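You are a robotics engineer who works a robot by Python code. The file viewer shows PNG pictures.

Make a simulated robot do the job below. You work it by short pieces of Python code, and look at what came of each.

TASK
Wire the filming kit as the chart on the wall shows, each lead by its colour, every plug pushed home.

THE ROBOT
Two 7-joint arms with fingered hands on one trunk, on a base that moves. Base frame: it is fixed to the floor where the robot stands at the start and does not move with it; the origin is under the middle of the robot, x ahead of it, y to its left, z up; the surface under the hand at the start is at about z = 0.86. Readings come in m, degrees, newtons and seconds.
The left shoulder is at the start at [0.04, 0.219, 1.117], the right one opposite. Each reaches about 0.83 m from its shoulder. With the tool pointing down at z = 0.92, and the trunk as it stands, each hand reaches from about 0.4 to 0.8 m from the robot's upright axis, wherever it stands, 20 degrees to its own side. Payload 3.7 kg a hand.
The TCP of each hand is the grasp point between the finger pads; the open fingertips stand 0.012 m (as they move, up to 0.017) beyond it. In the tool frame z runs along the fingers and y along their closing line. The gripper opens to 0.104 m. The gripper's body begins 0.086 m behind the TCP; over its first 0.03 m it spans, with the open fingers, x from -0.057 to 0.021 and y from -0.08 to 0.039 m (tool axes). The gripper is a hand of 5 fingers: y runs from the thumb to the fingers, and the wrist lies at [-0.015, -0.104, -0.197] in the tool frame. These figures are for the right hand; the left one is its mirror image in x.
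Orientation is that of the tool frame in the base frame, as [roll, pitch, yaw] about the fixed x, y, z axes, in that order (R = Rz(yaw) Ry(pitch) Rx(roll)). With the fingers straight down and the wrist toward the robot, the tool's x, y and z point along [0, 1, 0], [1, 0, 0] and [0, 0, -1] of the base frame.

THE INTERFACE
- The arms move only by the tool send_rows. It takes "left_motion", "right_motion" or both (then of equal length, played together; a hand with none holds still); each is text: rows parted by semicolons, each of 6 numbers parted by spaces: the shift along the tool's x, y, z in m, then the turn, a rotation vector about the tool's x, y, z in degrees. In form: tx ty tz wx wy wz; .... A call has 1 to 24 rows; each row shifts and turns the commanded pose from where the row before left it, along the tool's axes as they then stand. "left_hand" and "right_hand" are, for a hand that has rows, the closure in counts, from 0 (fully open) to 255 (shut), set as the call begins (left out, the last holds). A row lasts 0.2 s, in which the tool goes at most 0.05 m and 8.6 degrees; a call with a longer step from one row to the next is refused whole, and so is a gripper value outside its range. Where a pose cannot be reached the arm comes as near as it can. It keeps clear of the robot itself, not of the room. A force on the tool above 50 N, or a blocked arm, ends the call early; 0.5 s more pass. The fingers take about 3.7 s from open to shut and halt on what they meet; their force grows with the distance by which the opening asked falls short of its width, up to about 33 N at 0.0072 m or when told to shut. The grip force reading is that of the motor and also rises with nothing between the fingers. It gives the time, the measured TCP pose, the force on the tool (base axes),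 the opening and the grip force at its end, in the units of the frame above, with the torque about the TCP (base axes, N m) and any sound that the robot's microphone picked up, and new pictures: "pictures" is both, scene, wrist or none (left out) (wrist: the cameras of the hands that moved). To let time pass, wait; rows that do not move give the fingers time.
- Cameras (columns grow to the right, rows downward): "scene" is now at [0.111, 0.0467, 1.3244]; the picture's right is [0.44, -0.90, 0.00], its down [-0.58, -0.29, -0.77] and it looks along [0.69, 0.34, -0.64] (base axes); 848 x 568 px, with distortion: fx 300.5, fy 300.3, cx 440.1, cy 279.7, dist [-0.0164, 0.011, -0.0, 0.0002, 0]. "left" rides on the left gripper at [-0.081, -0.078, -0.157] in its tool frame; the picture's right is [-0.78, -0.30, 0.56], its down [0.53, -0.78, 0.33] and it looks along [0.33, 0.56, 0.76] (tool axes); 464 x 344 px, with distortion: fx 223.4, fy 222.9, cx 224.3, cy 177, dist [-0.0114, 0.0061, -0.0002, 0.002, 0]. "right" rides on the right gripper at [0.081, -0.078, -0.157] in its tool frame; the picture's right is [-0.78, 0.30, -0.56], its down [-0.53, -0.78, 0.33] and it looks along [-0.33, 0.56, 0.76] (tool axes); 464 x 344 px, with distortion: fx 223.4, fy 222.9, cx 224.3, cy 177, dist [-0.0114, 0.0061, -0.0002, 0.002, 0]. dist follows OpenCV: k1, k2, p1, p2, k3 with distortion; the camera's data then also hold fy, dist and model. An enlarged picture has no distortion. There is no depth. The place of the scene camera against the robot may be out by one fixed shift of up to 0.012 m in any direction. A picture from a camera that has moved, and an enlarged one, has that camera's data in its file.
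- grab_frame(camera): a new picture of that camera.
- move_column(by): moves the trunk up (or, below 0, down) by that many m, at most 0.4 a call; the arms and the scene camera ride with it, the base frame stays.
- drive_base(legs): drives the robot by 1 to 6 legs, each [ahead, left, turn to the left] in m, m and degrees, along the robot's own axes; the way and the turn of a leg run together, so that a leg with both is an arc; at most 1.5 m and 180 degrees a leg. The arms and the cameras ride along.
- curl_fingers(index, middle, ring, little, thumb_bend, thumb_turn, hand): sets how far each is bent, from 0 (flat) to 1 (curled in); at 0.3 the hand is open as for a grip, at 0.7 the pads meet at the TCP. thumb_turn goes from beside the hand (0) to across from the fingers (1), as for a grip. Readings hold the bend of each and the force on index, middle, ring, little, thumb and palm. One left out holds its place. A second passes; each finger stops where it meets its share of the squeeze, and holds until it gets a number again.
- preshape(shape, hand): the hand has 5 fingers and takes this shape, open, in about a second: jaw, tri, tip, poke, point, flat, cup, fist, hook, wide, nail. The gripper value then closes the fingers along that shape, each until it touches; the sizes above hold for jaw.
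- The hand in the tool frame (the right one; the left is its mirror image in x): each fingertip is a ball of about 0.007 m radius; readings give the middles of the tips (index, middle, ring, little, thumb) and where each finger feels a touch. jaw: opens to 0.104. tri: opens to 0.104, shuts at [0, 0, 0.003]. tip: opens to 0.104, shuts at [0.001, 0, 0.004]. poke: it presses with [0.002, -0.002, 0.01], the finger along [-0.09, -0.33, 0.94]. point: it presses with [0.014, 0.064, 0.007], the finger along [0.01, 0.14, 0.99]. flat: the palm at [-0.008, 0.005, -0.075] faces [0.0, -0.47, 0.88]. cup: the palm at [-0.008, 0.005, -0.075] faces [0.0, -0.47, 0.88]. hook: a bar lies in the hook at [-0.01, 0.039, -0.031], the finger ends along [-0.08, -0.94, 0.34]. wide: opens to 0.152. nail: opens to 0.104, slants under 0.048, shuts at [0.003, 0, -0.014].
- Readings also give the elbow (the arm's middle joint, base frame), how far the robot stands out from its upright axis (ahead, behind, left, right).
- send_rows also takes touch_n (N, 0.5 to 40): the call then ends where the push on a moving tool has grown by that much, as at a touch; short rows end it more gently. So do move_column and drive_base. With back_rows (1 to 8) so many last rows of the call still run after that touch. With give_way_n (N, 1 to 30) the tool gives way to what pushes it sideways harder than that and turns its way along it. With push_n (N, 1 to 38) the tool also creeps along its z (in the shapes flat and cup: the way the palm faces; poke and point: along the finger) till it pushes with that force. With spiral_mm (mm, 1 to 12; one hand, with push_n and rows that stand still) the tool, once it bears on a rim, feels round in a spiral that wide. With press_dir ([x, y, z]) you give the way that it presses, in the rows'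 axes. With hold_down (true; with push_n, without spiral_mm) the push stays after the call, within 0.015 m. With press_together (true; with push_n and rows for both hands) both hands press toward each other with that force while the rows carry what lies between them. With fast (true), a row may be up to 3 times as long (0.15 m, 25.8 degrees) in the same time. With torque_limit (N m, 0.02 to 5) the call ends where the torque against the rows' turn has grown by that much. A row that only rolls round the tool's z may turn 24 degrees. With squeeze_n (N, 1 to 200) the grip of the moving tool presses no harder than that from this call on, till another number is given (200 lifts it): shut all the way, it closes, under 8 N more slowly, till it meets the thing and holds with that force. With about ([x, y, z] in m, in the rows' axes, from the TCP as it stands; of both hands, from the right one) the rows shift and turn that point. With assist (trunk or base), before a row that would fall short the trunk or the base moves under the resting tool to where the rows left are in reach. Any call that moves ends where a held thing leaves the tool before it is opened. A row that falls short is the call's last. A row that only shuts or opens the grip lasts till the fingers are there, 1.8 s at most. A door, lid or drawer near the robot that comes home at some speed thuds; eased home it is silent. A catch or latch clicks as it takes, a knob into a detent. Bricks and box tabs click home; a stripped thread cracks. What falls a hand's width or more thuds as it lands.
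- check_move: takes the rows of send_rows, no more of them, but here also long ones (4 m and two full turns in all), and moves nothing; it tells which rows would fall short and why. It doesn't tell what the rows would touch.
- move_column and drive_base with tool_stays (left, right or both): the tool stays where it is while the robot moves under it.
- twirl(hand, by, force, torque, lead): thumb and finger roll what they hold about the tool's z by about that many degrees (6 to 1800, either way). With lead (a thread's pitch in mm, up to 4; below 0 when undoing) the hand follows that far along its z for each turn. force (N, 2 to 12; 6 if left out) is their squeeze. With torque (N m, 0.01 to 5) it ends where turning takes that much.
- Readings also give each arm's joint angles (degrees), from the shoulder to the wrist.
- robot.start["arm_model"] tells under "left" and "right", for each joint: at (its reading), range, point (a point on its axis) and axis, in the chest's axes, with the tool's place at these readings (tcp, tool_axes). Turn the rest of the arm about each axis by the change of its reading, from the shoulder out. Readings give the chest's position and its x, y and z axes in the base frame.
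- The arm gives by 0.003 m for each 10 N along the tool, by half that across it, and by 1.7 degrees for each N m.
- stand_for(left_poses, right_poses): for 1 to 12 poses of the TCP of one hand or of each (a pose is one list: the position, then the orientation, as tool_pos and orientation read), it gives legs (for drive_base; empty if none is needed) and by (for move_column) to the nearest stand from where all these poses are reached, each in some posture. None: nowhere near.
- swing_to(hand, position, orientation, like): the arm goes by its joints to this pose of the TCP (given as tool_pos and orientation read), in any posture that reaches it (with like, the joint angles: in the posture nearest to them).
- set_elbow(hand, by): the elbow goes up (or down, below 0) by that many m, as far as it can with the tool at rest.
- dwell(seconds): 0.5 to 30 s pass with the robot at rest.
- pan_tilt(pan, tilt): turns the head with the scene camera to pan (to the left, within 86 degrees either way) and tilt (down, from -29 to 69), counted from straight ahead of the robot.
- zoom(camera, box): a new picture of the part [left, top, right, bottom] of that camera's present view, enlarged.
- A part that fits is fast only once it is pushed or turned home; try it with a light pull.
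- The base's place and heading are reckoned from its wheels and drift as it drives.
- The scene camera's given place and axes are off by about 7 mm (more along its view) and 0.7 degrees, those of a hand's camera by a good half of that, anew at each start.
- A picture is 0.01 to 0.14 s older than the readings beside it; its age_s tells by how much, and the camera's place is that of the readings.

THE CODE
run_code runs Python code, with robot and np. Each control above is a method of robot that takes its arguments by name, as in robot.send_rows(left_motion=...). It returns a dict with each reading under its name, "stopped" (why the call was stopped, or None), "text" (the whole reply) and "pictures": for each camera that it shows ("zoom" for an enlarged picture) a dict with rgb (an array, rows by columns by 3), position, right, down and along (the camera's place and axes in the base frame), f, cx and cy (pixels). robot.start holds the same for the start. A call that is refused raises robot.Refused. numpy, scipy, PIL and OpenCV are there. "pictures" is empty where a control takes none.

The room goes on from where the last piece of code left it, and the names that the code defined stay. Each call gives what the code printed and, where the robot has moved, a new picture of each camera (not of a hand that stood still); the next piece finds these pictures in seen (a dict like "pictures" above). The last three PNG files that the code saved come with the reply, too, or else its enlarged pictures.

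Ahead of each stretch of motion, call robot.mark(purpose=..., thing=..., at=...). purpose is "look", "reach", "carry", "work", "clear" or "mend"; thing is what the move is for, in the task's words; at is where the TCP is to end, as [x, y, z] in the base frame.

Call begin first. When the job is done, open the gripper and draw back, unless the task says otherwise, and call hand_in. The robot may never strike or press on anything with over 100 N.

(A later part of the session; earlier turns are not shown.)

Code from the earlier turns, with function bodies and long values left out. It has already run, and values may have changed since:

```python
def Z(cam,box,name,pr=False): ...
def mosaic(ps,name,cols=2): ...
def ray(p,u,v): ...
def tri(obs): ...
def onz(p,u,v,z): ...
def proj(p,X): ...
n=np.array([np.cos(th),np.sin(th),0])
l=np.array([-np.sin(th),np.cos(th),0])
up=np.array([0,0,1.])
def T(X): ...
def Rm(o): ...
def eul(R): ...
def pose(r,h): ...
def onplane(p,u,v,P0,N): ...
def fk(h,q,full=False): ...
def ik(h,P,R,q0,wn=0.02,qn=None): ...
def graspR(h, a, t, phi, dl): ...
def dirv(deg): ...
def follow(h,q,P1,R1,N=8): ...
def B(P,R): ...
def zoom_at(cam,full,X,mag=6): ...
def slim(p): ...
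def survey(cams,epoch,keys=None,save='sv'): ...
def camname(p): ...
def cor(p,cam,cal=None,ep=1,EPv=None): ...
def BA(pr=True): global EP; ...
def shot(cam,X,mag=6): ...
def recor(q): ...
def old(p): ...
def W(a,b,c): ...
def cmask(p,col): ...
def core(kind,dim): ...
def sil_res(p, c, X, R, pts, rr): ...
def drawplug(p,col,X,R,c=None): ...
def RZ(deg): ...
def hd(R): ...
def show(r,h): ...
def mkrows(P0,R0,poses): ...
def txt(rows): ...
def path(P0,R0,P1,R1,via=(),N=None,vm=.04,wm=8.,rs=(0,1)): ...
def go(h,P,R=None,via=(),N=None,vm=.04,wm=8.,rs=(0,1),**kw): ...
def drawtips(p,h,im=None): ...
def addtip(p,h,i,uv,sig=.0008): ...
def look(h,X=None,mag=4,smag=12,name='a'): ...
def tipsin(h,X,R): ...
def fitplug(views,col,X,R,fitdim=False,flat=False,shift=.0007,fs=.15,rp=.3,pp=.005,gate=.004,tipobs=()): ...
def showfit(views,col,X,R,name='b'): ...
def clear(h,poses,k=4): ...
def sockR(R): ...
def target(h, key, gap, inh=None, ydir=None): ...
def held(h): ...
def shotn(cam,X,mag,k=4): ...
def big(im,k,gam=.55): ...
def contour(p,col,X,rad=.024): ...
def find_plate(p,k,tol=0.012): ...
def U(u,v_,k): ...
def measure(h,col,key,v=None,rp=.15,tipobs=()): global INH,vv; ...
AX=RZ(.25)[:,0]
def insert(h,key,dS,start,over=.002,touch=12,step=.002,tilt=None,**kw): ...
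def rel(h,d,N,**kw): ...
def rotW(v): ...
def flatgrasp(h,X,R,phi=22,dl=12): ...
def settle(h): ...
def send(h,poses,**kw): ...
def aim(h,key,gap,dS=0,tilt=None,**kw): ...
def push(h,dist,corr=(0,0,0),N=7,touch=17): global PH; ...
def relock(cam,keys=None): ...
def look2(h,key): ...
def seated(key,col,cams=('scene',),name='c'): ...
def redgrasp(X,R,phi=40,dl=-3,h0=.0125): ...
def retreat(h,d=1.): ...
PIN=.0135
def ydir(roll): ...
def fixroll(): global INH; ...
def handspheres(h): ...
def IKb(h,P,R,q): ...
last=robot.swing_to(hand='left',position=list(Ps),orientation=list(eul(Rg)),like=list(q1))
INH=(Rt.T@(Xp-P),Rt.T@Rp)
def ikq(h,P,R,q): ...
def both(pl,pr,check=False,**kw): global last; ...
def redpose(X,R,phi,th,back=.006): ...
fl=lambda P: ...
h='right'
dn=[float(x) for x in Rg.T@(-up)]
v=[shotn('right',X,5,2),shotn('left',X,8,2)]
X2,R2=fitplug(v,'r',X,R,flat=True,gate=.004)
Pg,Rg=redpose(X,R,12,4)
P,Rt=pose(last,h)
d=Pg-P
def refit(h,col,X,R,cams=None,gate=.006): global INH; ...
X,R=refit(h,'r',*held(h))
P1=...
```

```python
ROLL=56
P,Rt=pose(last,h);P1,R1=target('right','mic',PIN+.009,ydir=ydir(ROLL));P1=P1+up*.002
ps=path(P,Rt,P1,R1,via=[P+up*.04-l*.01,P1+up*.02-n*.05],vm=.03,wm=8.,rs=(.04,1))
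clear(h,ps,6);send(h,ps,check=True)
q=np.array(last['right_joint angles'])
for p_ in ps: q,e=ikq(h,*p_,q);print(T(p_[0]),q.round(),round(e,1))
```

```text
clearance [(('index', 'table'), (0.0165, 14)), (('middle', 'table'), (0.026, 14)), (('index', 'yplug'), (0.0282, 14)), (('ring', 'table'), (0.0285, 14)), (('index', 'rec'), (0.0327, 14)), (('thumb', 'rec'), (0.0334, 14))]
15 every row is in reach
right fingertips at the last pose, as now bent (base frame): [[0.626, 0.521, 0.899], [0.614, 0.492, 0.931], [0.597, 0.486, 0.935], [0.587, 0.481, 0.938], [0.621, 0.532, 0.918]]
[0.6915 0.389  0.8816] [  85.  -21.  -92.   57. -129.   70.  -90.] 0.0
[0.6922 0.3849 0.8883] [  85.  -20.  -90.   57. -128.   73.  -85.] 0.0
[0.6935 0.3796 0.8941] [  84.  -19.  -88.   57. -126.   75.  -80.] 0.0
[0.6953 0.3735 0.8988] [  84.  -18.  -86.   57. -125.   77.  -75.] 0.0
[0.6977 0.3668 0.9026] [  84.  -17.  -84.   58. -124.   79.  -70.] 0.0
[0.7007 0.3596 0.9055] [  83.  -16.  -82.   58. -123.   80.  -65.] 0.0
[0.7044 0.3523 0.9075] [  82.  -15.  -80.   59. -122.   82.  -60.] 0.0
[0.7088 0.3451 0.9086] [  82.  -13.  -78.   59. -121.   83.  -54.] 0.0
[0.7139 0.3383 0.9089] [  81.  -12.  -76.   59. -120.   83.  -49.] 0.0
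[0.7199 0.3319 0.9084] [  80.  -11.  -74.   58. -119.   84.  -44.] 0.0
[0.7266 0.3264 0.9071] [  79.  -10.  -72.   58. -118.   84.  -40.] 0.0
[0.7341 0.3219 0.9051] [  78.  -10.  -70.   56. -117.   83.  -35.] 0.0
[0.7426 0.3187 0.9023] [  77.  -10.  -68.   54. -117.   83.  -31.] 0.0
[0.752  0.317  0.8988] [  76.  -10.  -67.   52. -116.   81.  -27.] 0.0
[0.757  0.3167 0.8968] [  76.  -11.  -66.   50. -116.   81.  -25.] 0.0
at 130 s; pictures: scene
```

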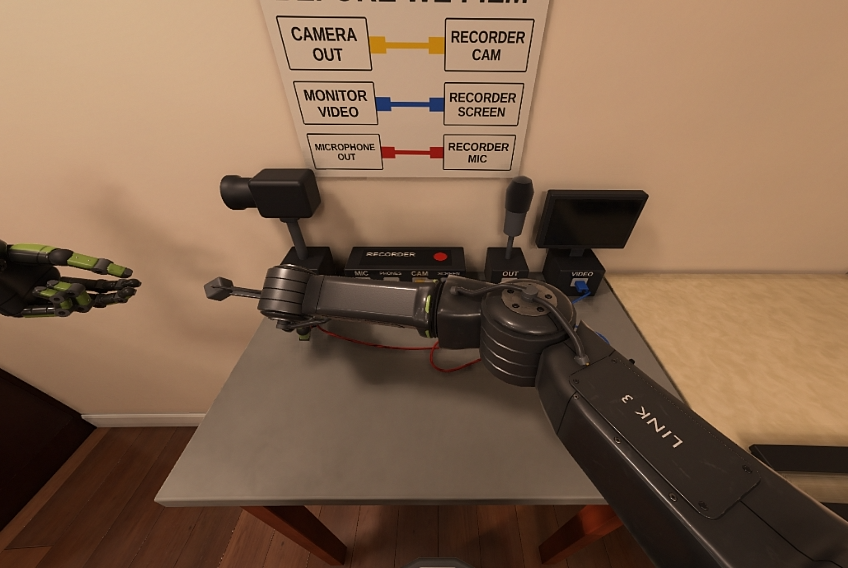

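```python
r=send(h,ps,hand=255,squeeze_n=8)
dS=measure(h,'r','mic',rp=.3);fixroll();print(INH[0]*1000,INH[1][:,0]);tipsin(h,*held(h))
```

```text
t 133.2 stopped None | T [0.7578 0.3155 0.8983] [-124.0, -5.3, 6.8] F [ 0.1 -0.3  0. ] M [-0.02, -0.01, -0.05]
   gap 0.0075 grip 3.1 bend [0.75, 0.97, 0.99, 1.0, 0.5, 1.0] ff [3.2, 0.1, 0.0, 0.0, 3.1, 0.0] q [85.1, -6.9, -85.3, 51.7, -95.3, 71.2, -21.4]
   tips [[0.0047, 0.0092, -0.0137], [-0.0084, -0.0033, -0.0533], [-0.0243, -0.0057, -0.0621], [-0.0353, -0.0068, -0.0672], [0.0033, -0.0129, -0.0149]]
    {'right_touch': [[0.0043, 0.0033, -0.013], None, None, None, [0.0032, -0.0072, -0.0141]], "right joints allow a turn about the tool's z of": [30.0, -80.0]}
   err mm [ 0.7 -1.2  1.5] deg [-0.3   0.03 -0.07]
   settled by [-0.1  2.3 -0.1]
   rest err mm [0.7 1.1 1.4] deg [-0.2  -0.1  -0.12]
   relock right [] [0. 0. 0.] [0. 0. 0.]
   relock scene ['camout'] [ 0.2 -0.1  0.2] [ 0.  -0.2 -0.1]
   relock left ['phones', 'camout', 'dot'] [-1.3  1.9 -0.6] [-0.4  0.1  0.2]
plug [0.7638 0.3069 0.9078] [-1.2 -0.8 52.  38. ] sd [0.5 0.5 0.5 4.2 1.3 0.2] sh [[0.3, 0.4, 0.2], [-0.0, -0.4, -0.2], [-0.2, -0.0, -0.0]] cost 16.4
plate mm [None, None, ([0.1, 0.2], 0.95)]
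socket seen - map mm [-0.  -0.1  0.1]  tip - socket mm [-8.9  0.5  1.8]
[  8.9781  -2.0033 -12.7881] [ 0.9783 -0.0102  0.2069]
tips in plug frame mm (index, middle, thumb) [[-4.5, -11.2, 0.0], [-25.4, 1.6, 36.0], [-5.9, 11.0, 0.9]]
at 133 s; pictures: scene, right, b.png, a.png
```

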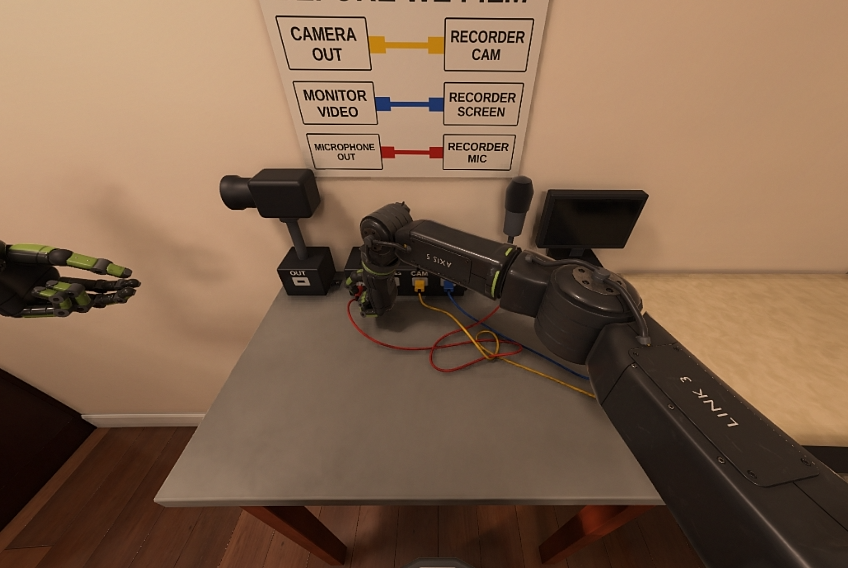

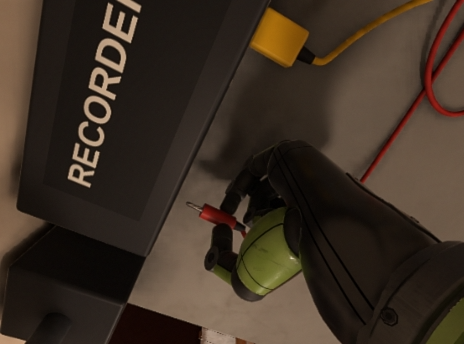

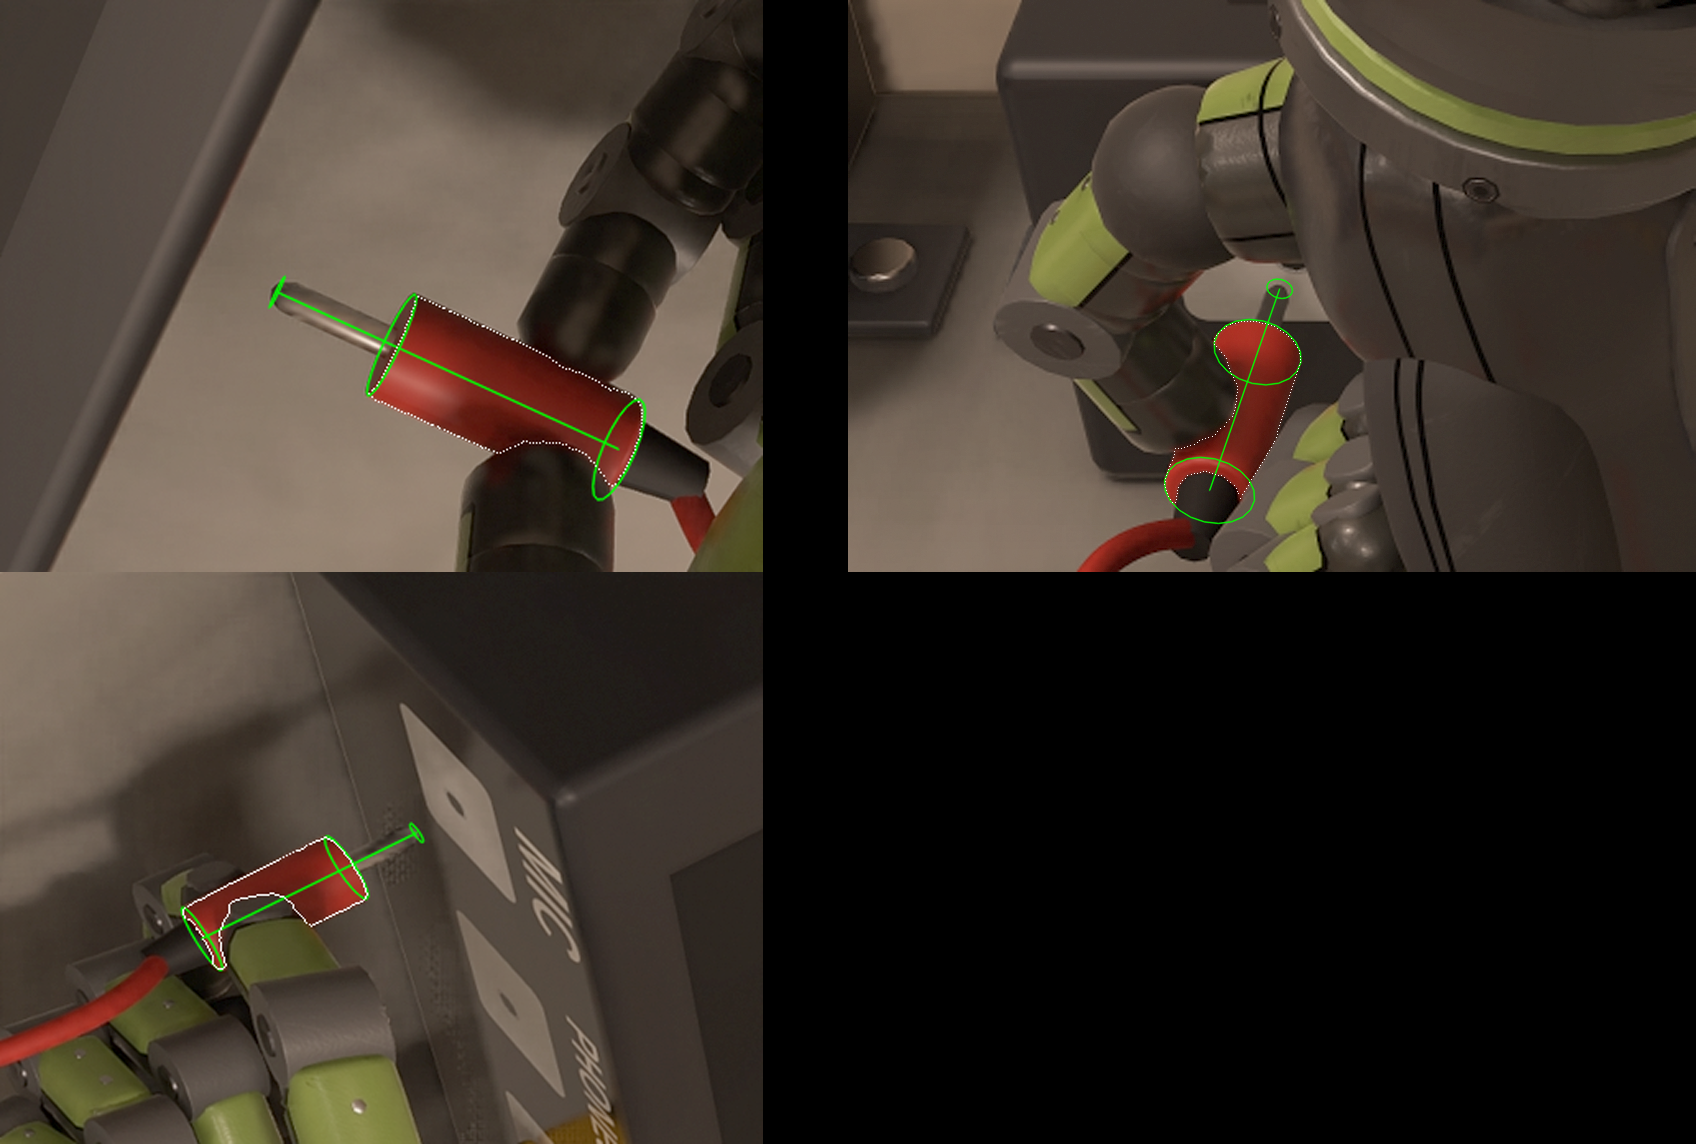

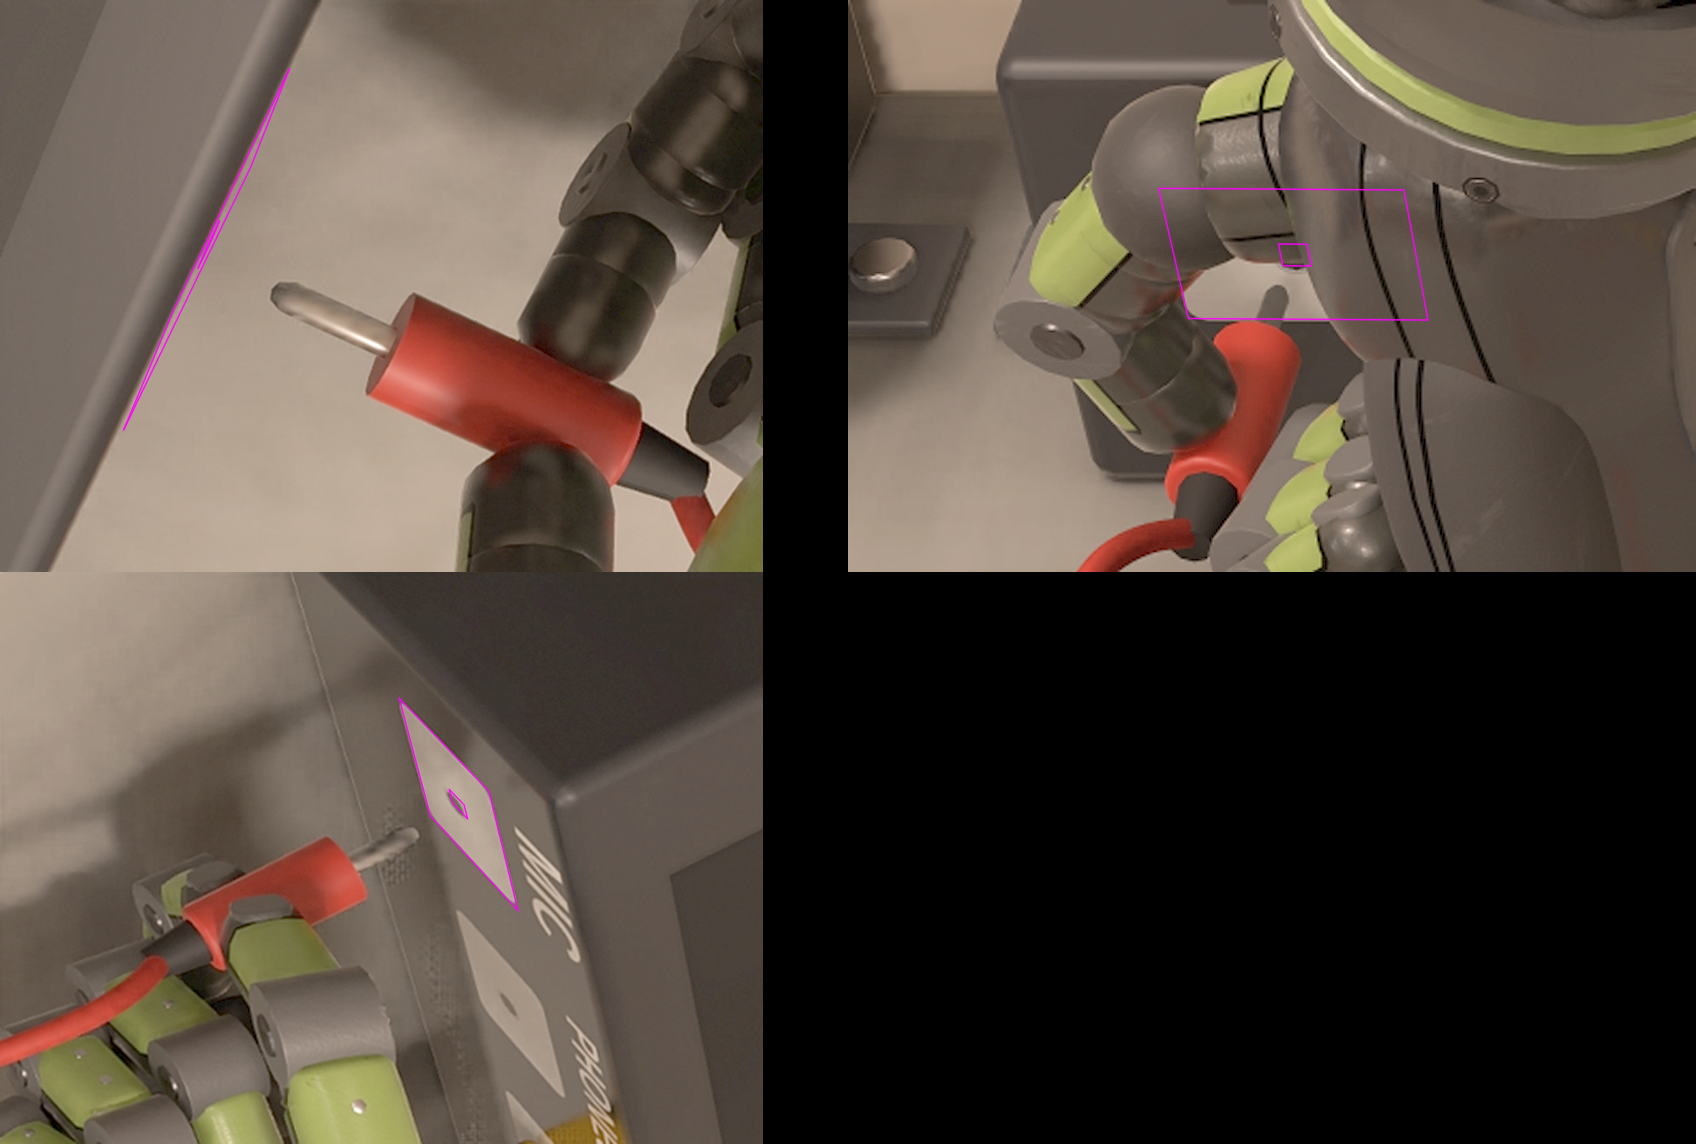

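```python
P1,R1=target(h,'mic',PIN+.0015,ydir=ydir(ROLL));P1=P1+dS
r=go(h,P1,R1,N=3)
dS=measure(h,'r','mic',rp=.3);fixroll()
```

```text
t 134.1 stopped None | T [0.7638 0.3154 0.8955] [-123.6, -5.8, 7.9] F [ 0.7  0.6 -0.1] M [0.02, 0.01, 0.01]
   gap 0.0075 grip 3.3 bend [0.75, 0.97, 0.99, 1.0, 0.5, 1.0] ff [3.2, 0.0, 0.0, 0.1, 3.1, 0.1] q [84.6, -7.5, -85.1, 49.1, -95.0, 70.5, -24.9]
   tips [[0.0047, 0.0092, -0.0137], [-0.0084, -0.0033, -0.0533], [-0.0243, -0.0057, -0.0621], [-0.0353, -0.0068, -0.0672], [0.0033, -0.0129, -0.0149]]
    {'right_touch': [[0.0036, 0.0043, -0.013], None, None, None, [0.0032, -0.0078, -0.0143]], "right joints allow a turn about the tool's z of": [30.0, -80.0]}
   err mm [-1.1 -1.1 -0.5] deg [-0.03  0.32 -0.26]
   settled by [ 0.4  1.  -0.7]
   rest err mm [-0.7 -0.1 -1.2] deg [ 0.06  0.23 -0.28]
   relock right [] [0. 0. 0.] [0. 0. 0.]
   relock scene ['camout'] [ 0.2 -0.1  0.2] [ 0.1 -0.2 -0.1]
   relock left ['phones', 'camout', 'dot'] [-1.2  1.7 -0.6] [-0.3  0.2  0.2]
plug [0.7708 0.3059 0.9047] [-0.2 -0.3 51.5 38.5] sd [0.5 0.5 0.5 4.4 1.4 0.2] sh [[-0.0, -0.0, -0.0], [0.0, -0.2, 0.0], [0.0, 0.2, -0.0]] cost 16.9
plate mm [None, None, ([0.3, 0.5], 0.92)]
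socket seen - map mm [-0.1 -0.1  0.3]  tip - socket mm [-1.7  0.1 -1.3]
at 134 s; pictures: scene, right, b.png, a.png
```

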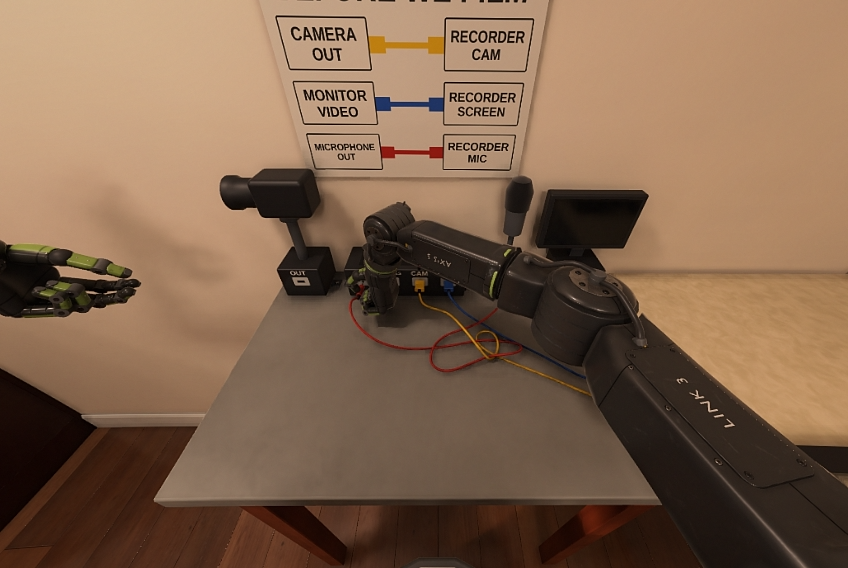

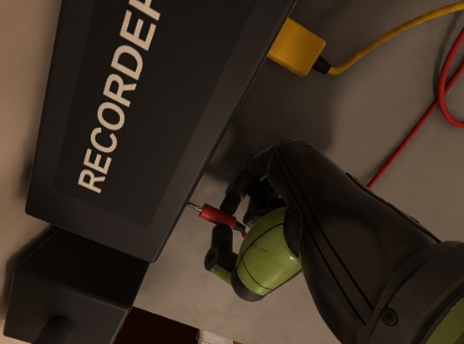

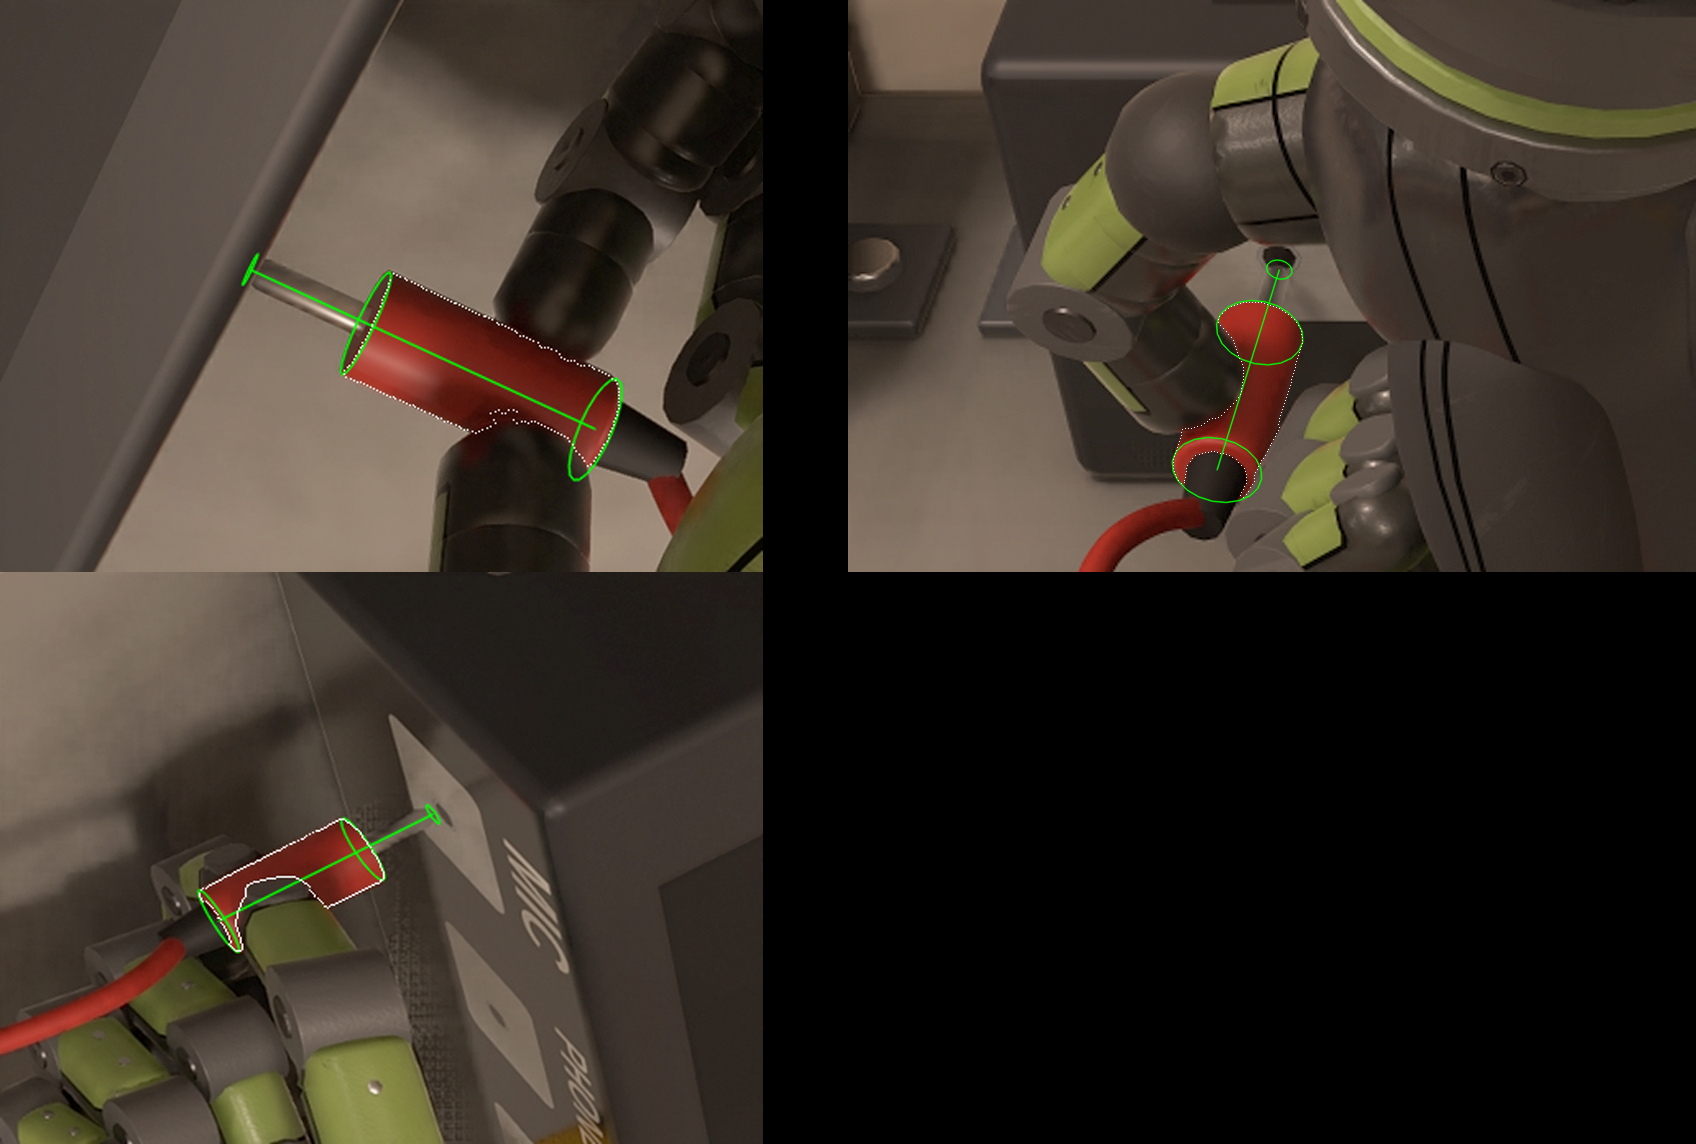

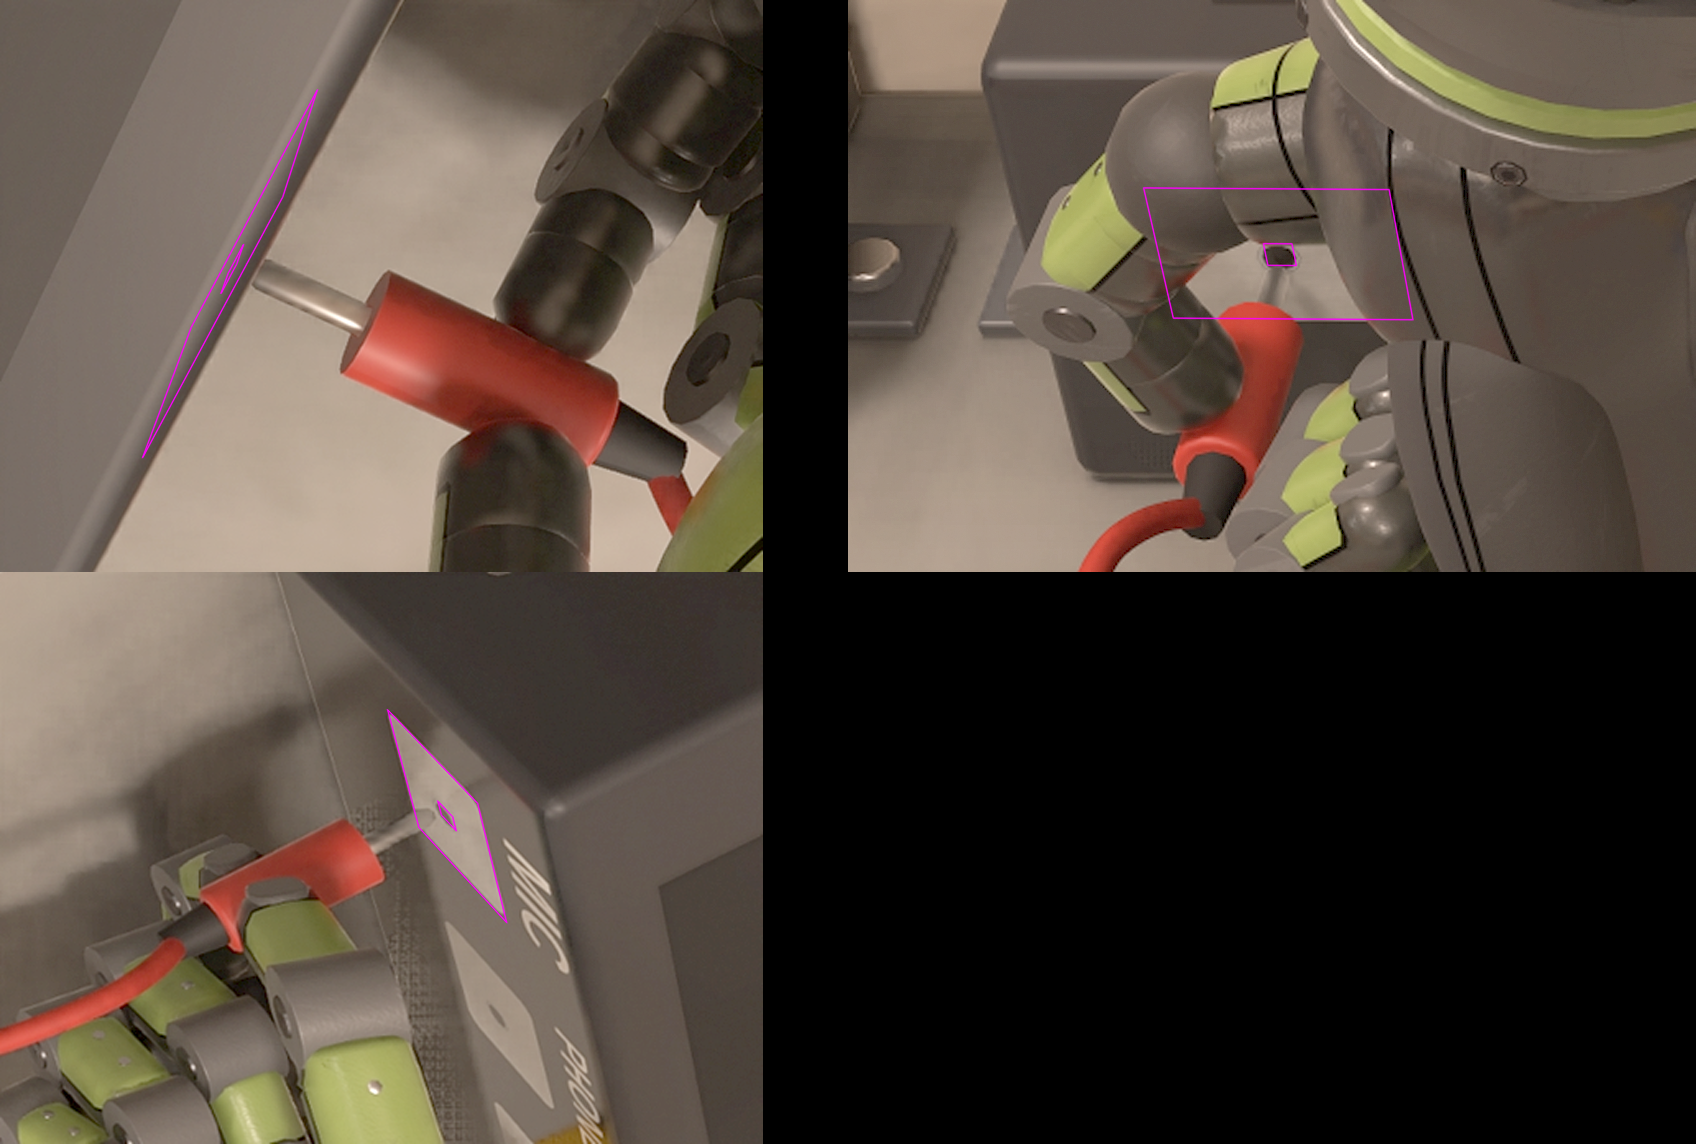

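```python
P,Rt=pose(last,h)
robot.mark(purpose='work',thing='red plug into the recorder MIC socket',at=fl(P+AX*.0155))
r=push(h,.009,(0,.0002,.0010),N=4,touch=4)
dS=measure(h,'r','mic',rp=.3);fixroll();tipsin(h,*held(h))
```

```text
t 135.4 stopped None | T [0.7713 0.317  0.8975] [-123.6, -5.8, 7.9] F [-3.4 -0.3 -0.3] M [0.02, 0.0, -0.05]
   gap 0.0069 grip 6.4 bend [0.75, 0.98, 1.0, 1.0, 0.5, 1.0] ff [4.1, 0.0, 0.0, 0.1, 3.7, 0.0] q [84.9, -9.2, -84.6, 45.0, -94.3, 70.7, -27.6]
   tips [[0.0047, 0.0092, -0.0137], [-0.0079, -0.0029, -0.0545], [-0.0243, -0.0057, -0.0621], [-0.0375, -0.0075, -0.0677], [0.0033, -0.0129, -0.0149]]
    {'right_touch': [[0.0039, 0.0037, -0.0142], None, None, None, [0.0016, -0.0076, -0.0146]], "right joints allow a turn about the tool's z of": [20.0, -80.0]}
   err mm [-1.9  0.3  1.7] deg [-0.09  0.09  0.02]
   settled by [ 1.3  1.2 -0.9]
   rest err mm [-0.7  1.5  0.8] deg [ 0.02 -0.04  0.03]
   relock right [] [0. 0. 0.] [0. 0. 0.]
   relock scene ['camout'] [ 0.3 -0.2  0.2] [ 0.  -0.2 -0.2]
   relock left ['camout', 'dot'] [-1.1  1.2 -0.7] [-0.2  0.3  0.4]
plug [0.7774 0.307  0.9062] [-2.1 -1.2 53.6 36.4] sd [0.5 0.5 0.5 3.9 1.1 0.2] sh [[0.6, 0.5, -0.1], [-0.1, -0.3, -0.2], [-0.5, -0.3, 0.3]] cost 18.4
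plate mm [None, None, ([0.4, 0.4], 0.91)]
socket seen - map mm [ 0.  -0.1  0.2]  tip - socket mm [ 4.7  0.3 -0.1]
tips in plug frame mm (index, middle, thumb) [[-2.8, -11.1, -0.2], [-23.1, 0.5, 37.5], [-4.9, 10.9, 0.7]]
at 135 s; pictures: scene, right, b.png, a.png
```

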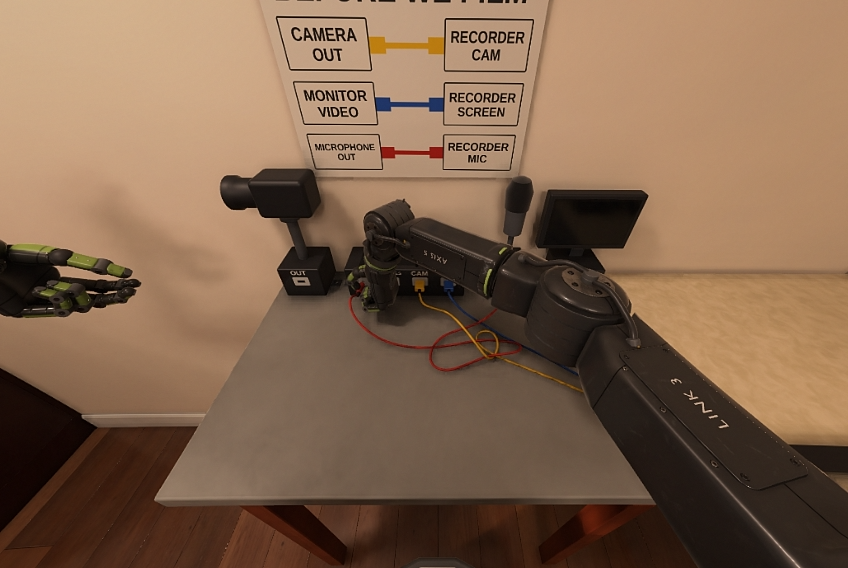

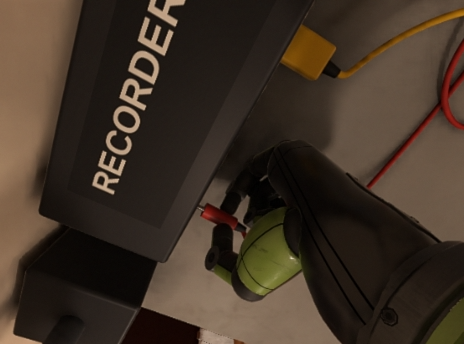

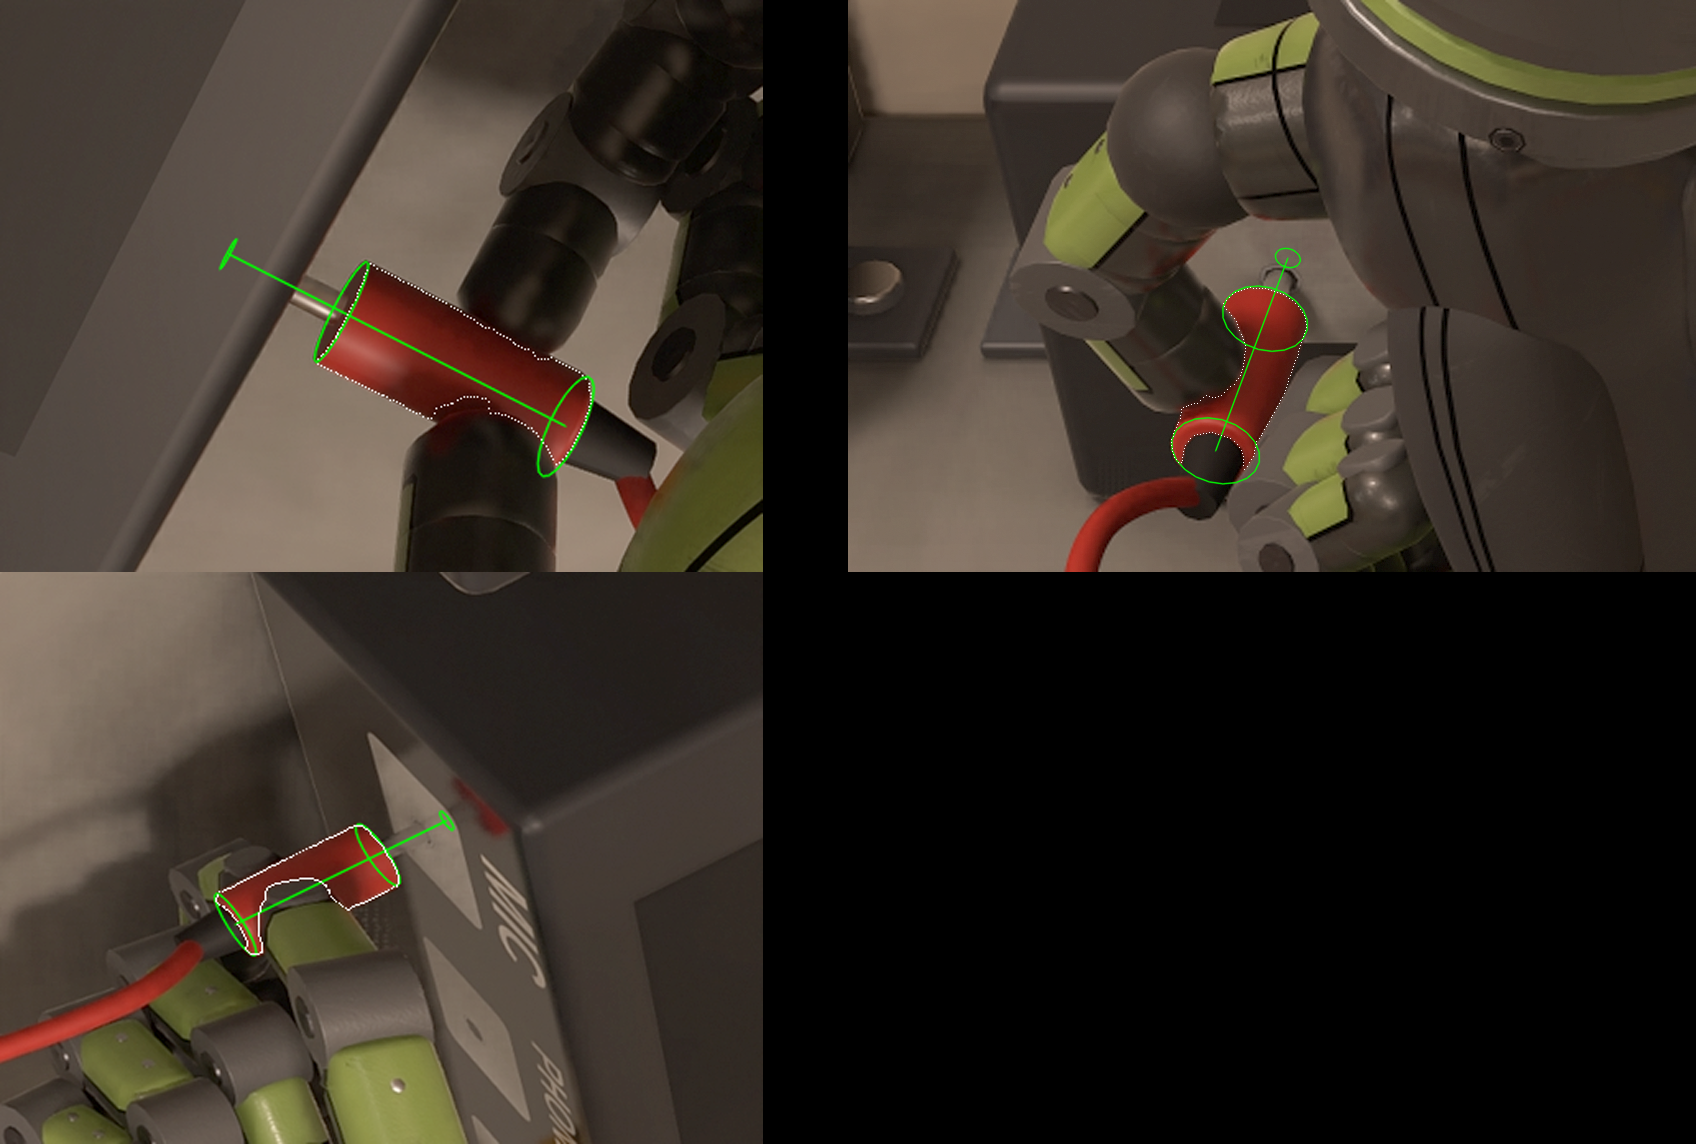

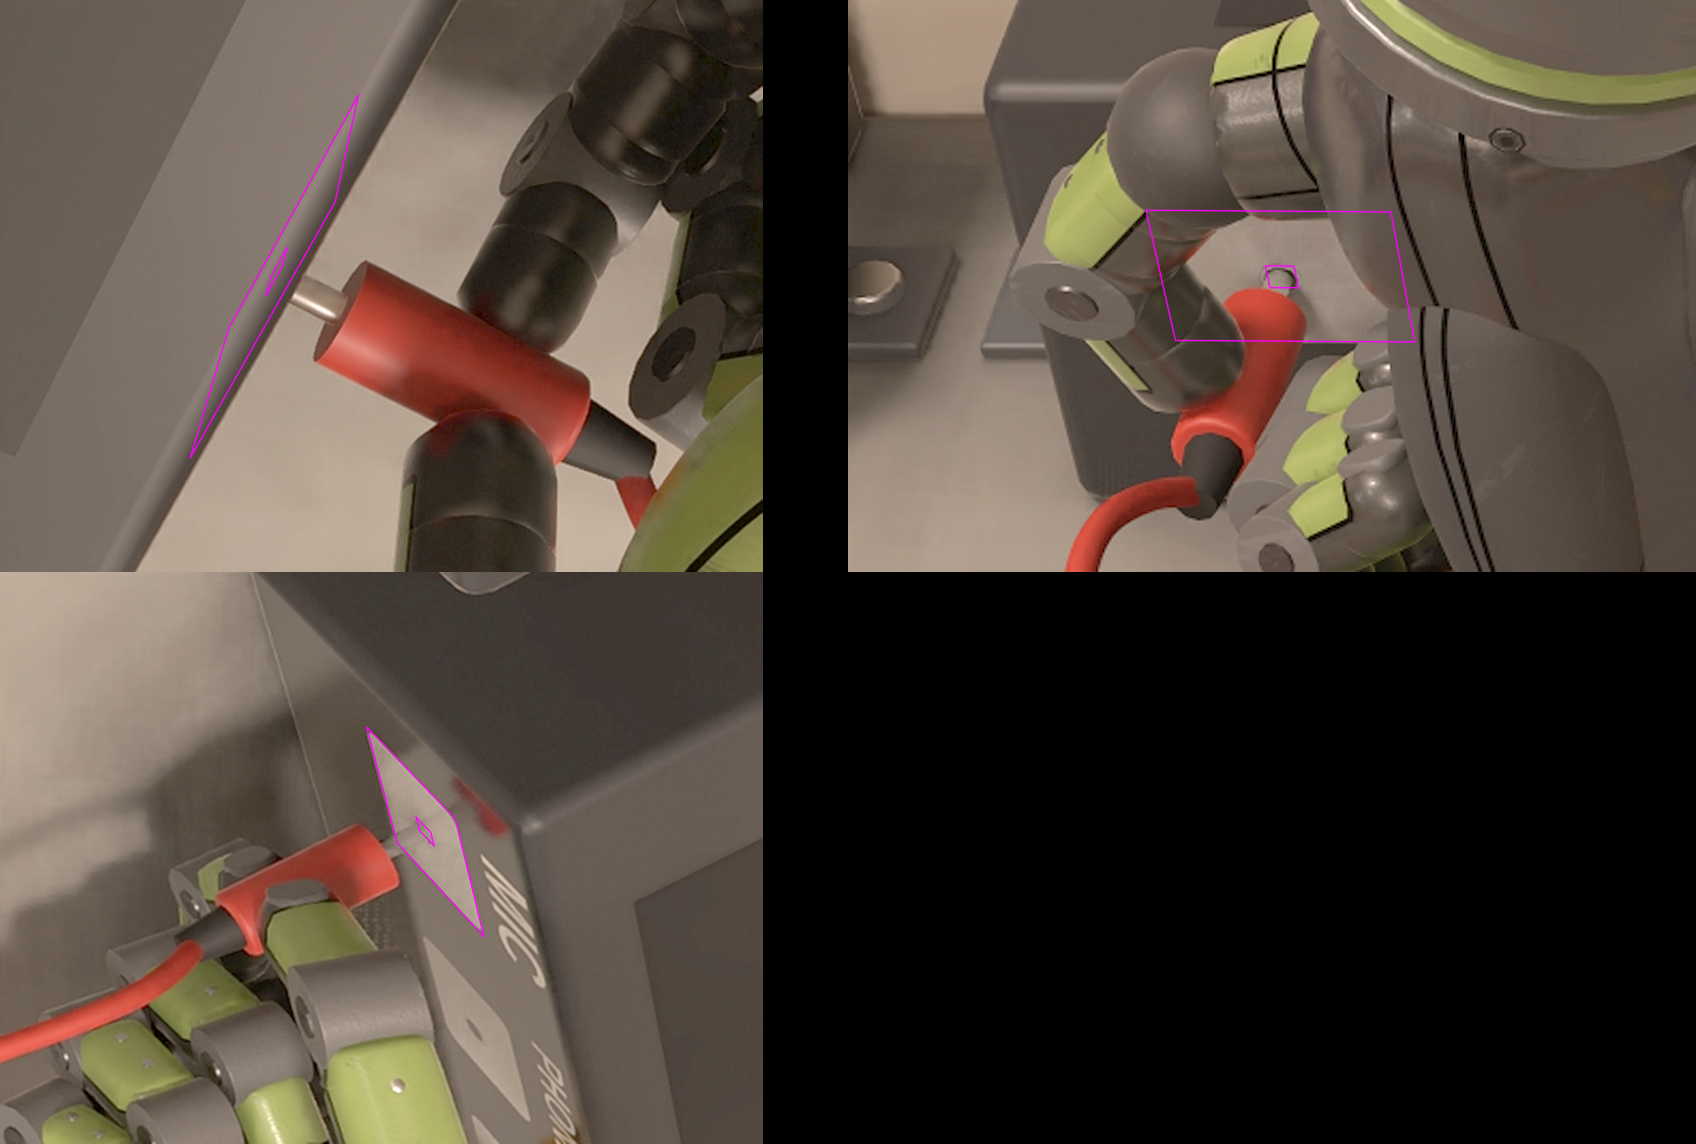

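```python
r=rel(h,-l*.0011-up*.0005,N=1,still=3,hand=255,squeeze_n=22)
dS=measure(h,'r','mic',rp=.3);fixroll();tipsin(h,*held(h))
```

```text
t 136.4 stopped None | T [0.7712 0.3142 0.8968] [-123.6, -5.9, 7.8] F [-3.7 -0.6  0.4] M [0.03, 0.01, 0.01]
   gap 0.005 grip 22.6 bend [0.75, 1.0, 1.0, 1.0, 0.5, 1.0] ff [18.8, 0.0, 0.1, 0.0, 18.2, 0.1] q [84.8, -8.9, -84.7, 45.3, -94.4, 70.6, -27.5]
   tips [[0.0032, 0.0083, -0.0144], [-0.0084, -0.002, -0.0579], [-0.0251, -0.0042, -0.0643], [-0.0373, -0.0047, -0.0702], [0.0025, -0.0122, -0.0163]]
    {'left_mean force': [-0.15, 0.14, 0.02], 'right_mean force': [-3.15, -1.24, -0.43], 'right_touch': [[0.0022, 0.0035, -0.0128], None, None, None, [0.0024, -0.0065, -0.0147]], "right joints allow a turn about the tool's z of": [20.0, -80.0]}
   err mm [-1.3 -2.8  0.7] deg [-0.13  0.03 -0.11]
   settled by [ 0.5  2.5 -0.4]
   rest err mm [-0.8 -0.4  0.3] deg [-0.15 -0.    0.01]
   relock right [] [0. 0. 0.] [0. 0. 0.]
   relock scene ['camout'] [ 0.3 -0.1  0.2] [ 0.1 -0.2 -0.1]
   relock left ['camout', 'dot'] [-1.2  1.4 -0.6] [-0.3  0.2  0.4]
plug [0.7768 0.3061 0.9061] [-0.1 -0.2 51.2 38.8] sd [0.5 0.5 0.5 4.5 1.4 0.3] sh [[-0.0, 0.2, 0.1], [0.0, -0.4, -0.1], [0.0, 0.1, 0.0]] cost 18.1
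plate mm [None, None, ([0.3, 0.4], 0.91)]
socket seen - map mm [-0.  -0.1  0.2]  tip - socket mm [4.2 0.3 0.2]
tips in plug frame mm (index, middle, thumb) [[-5.0, -10.4, 0.6], [-25.1, 0.1, 40.8], [-5.8, 10.1, 2.3]]
at 136 s; pictures: scene, b.png, a.png
```

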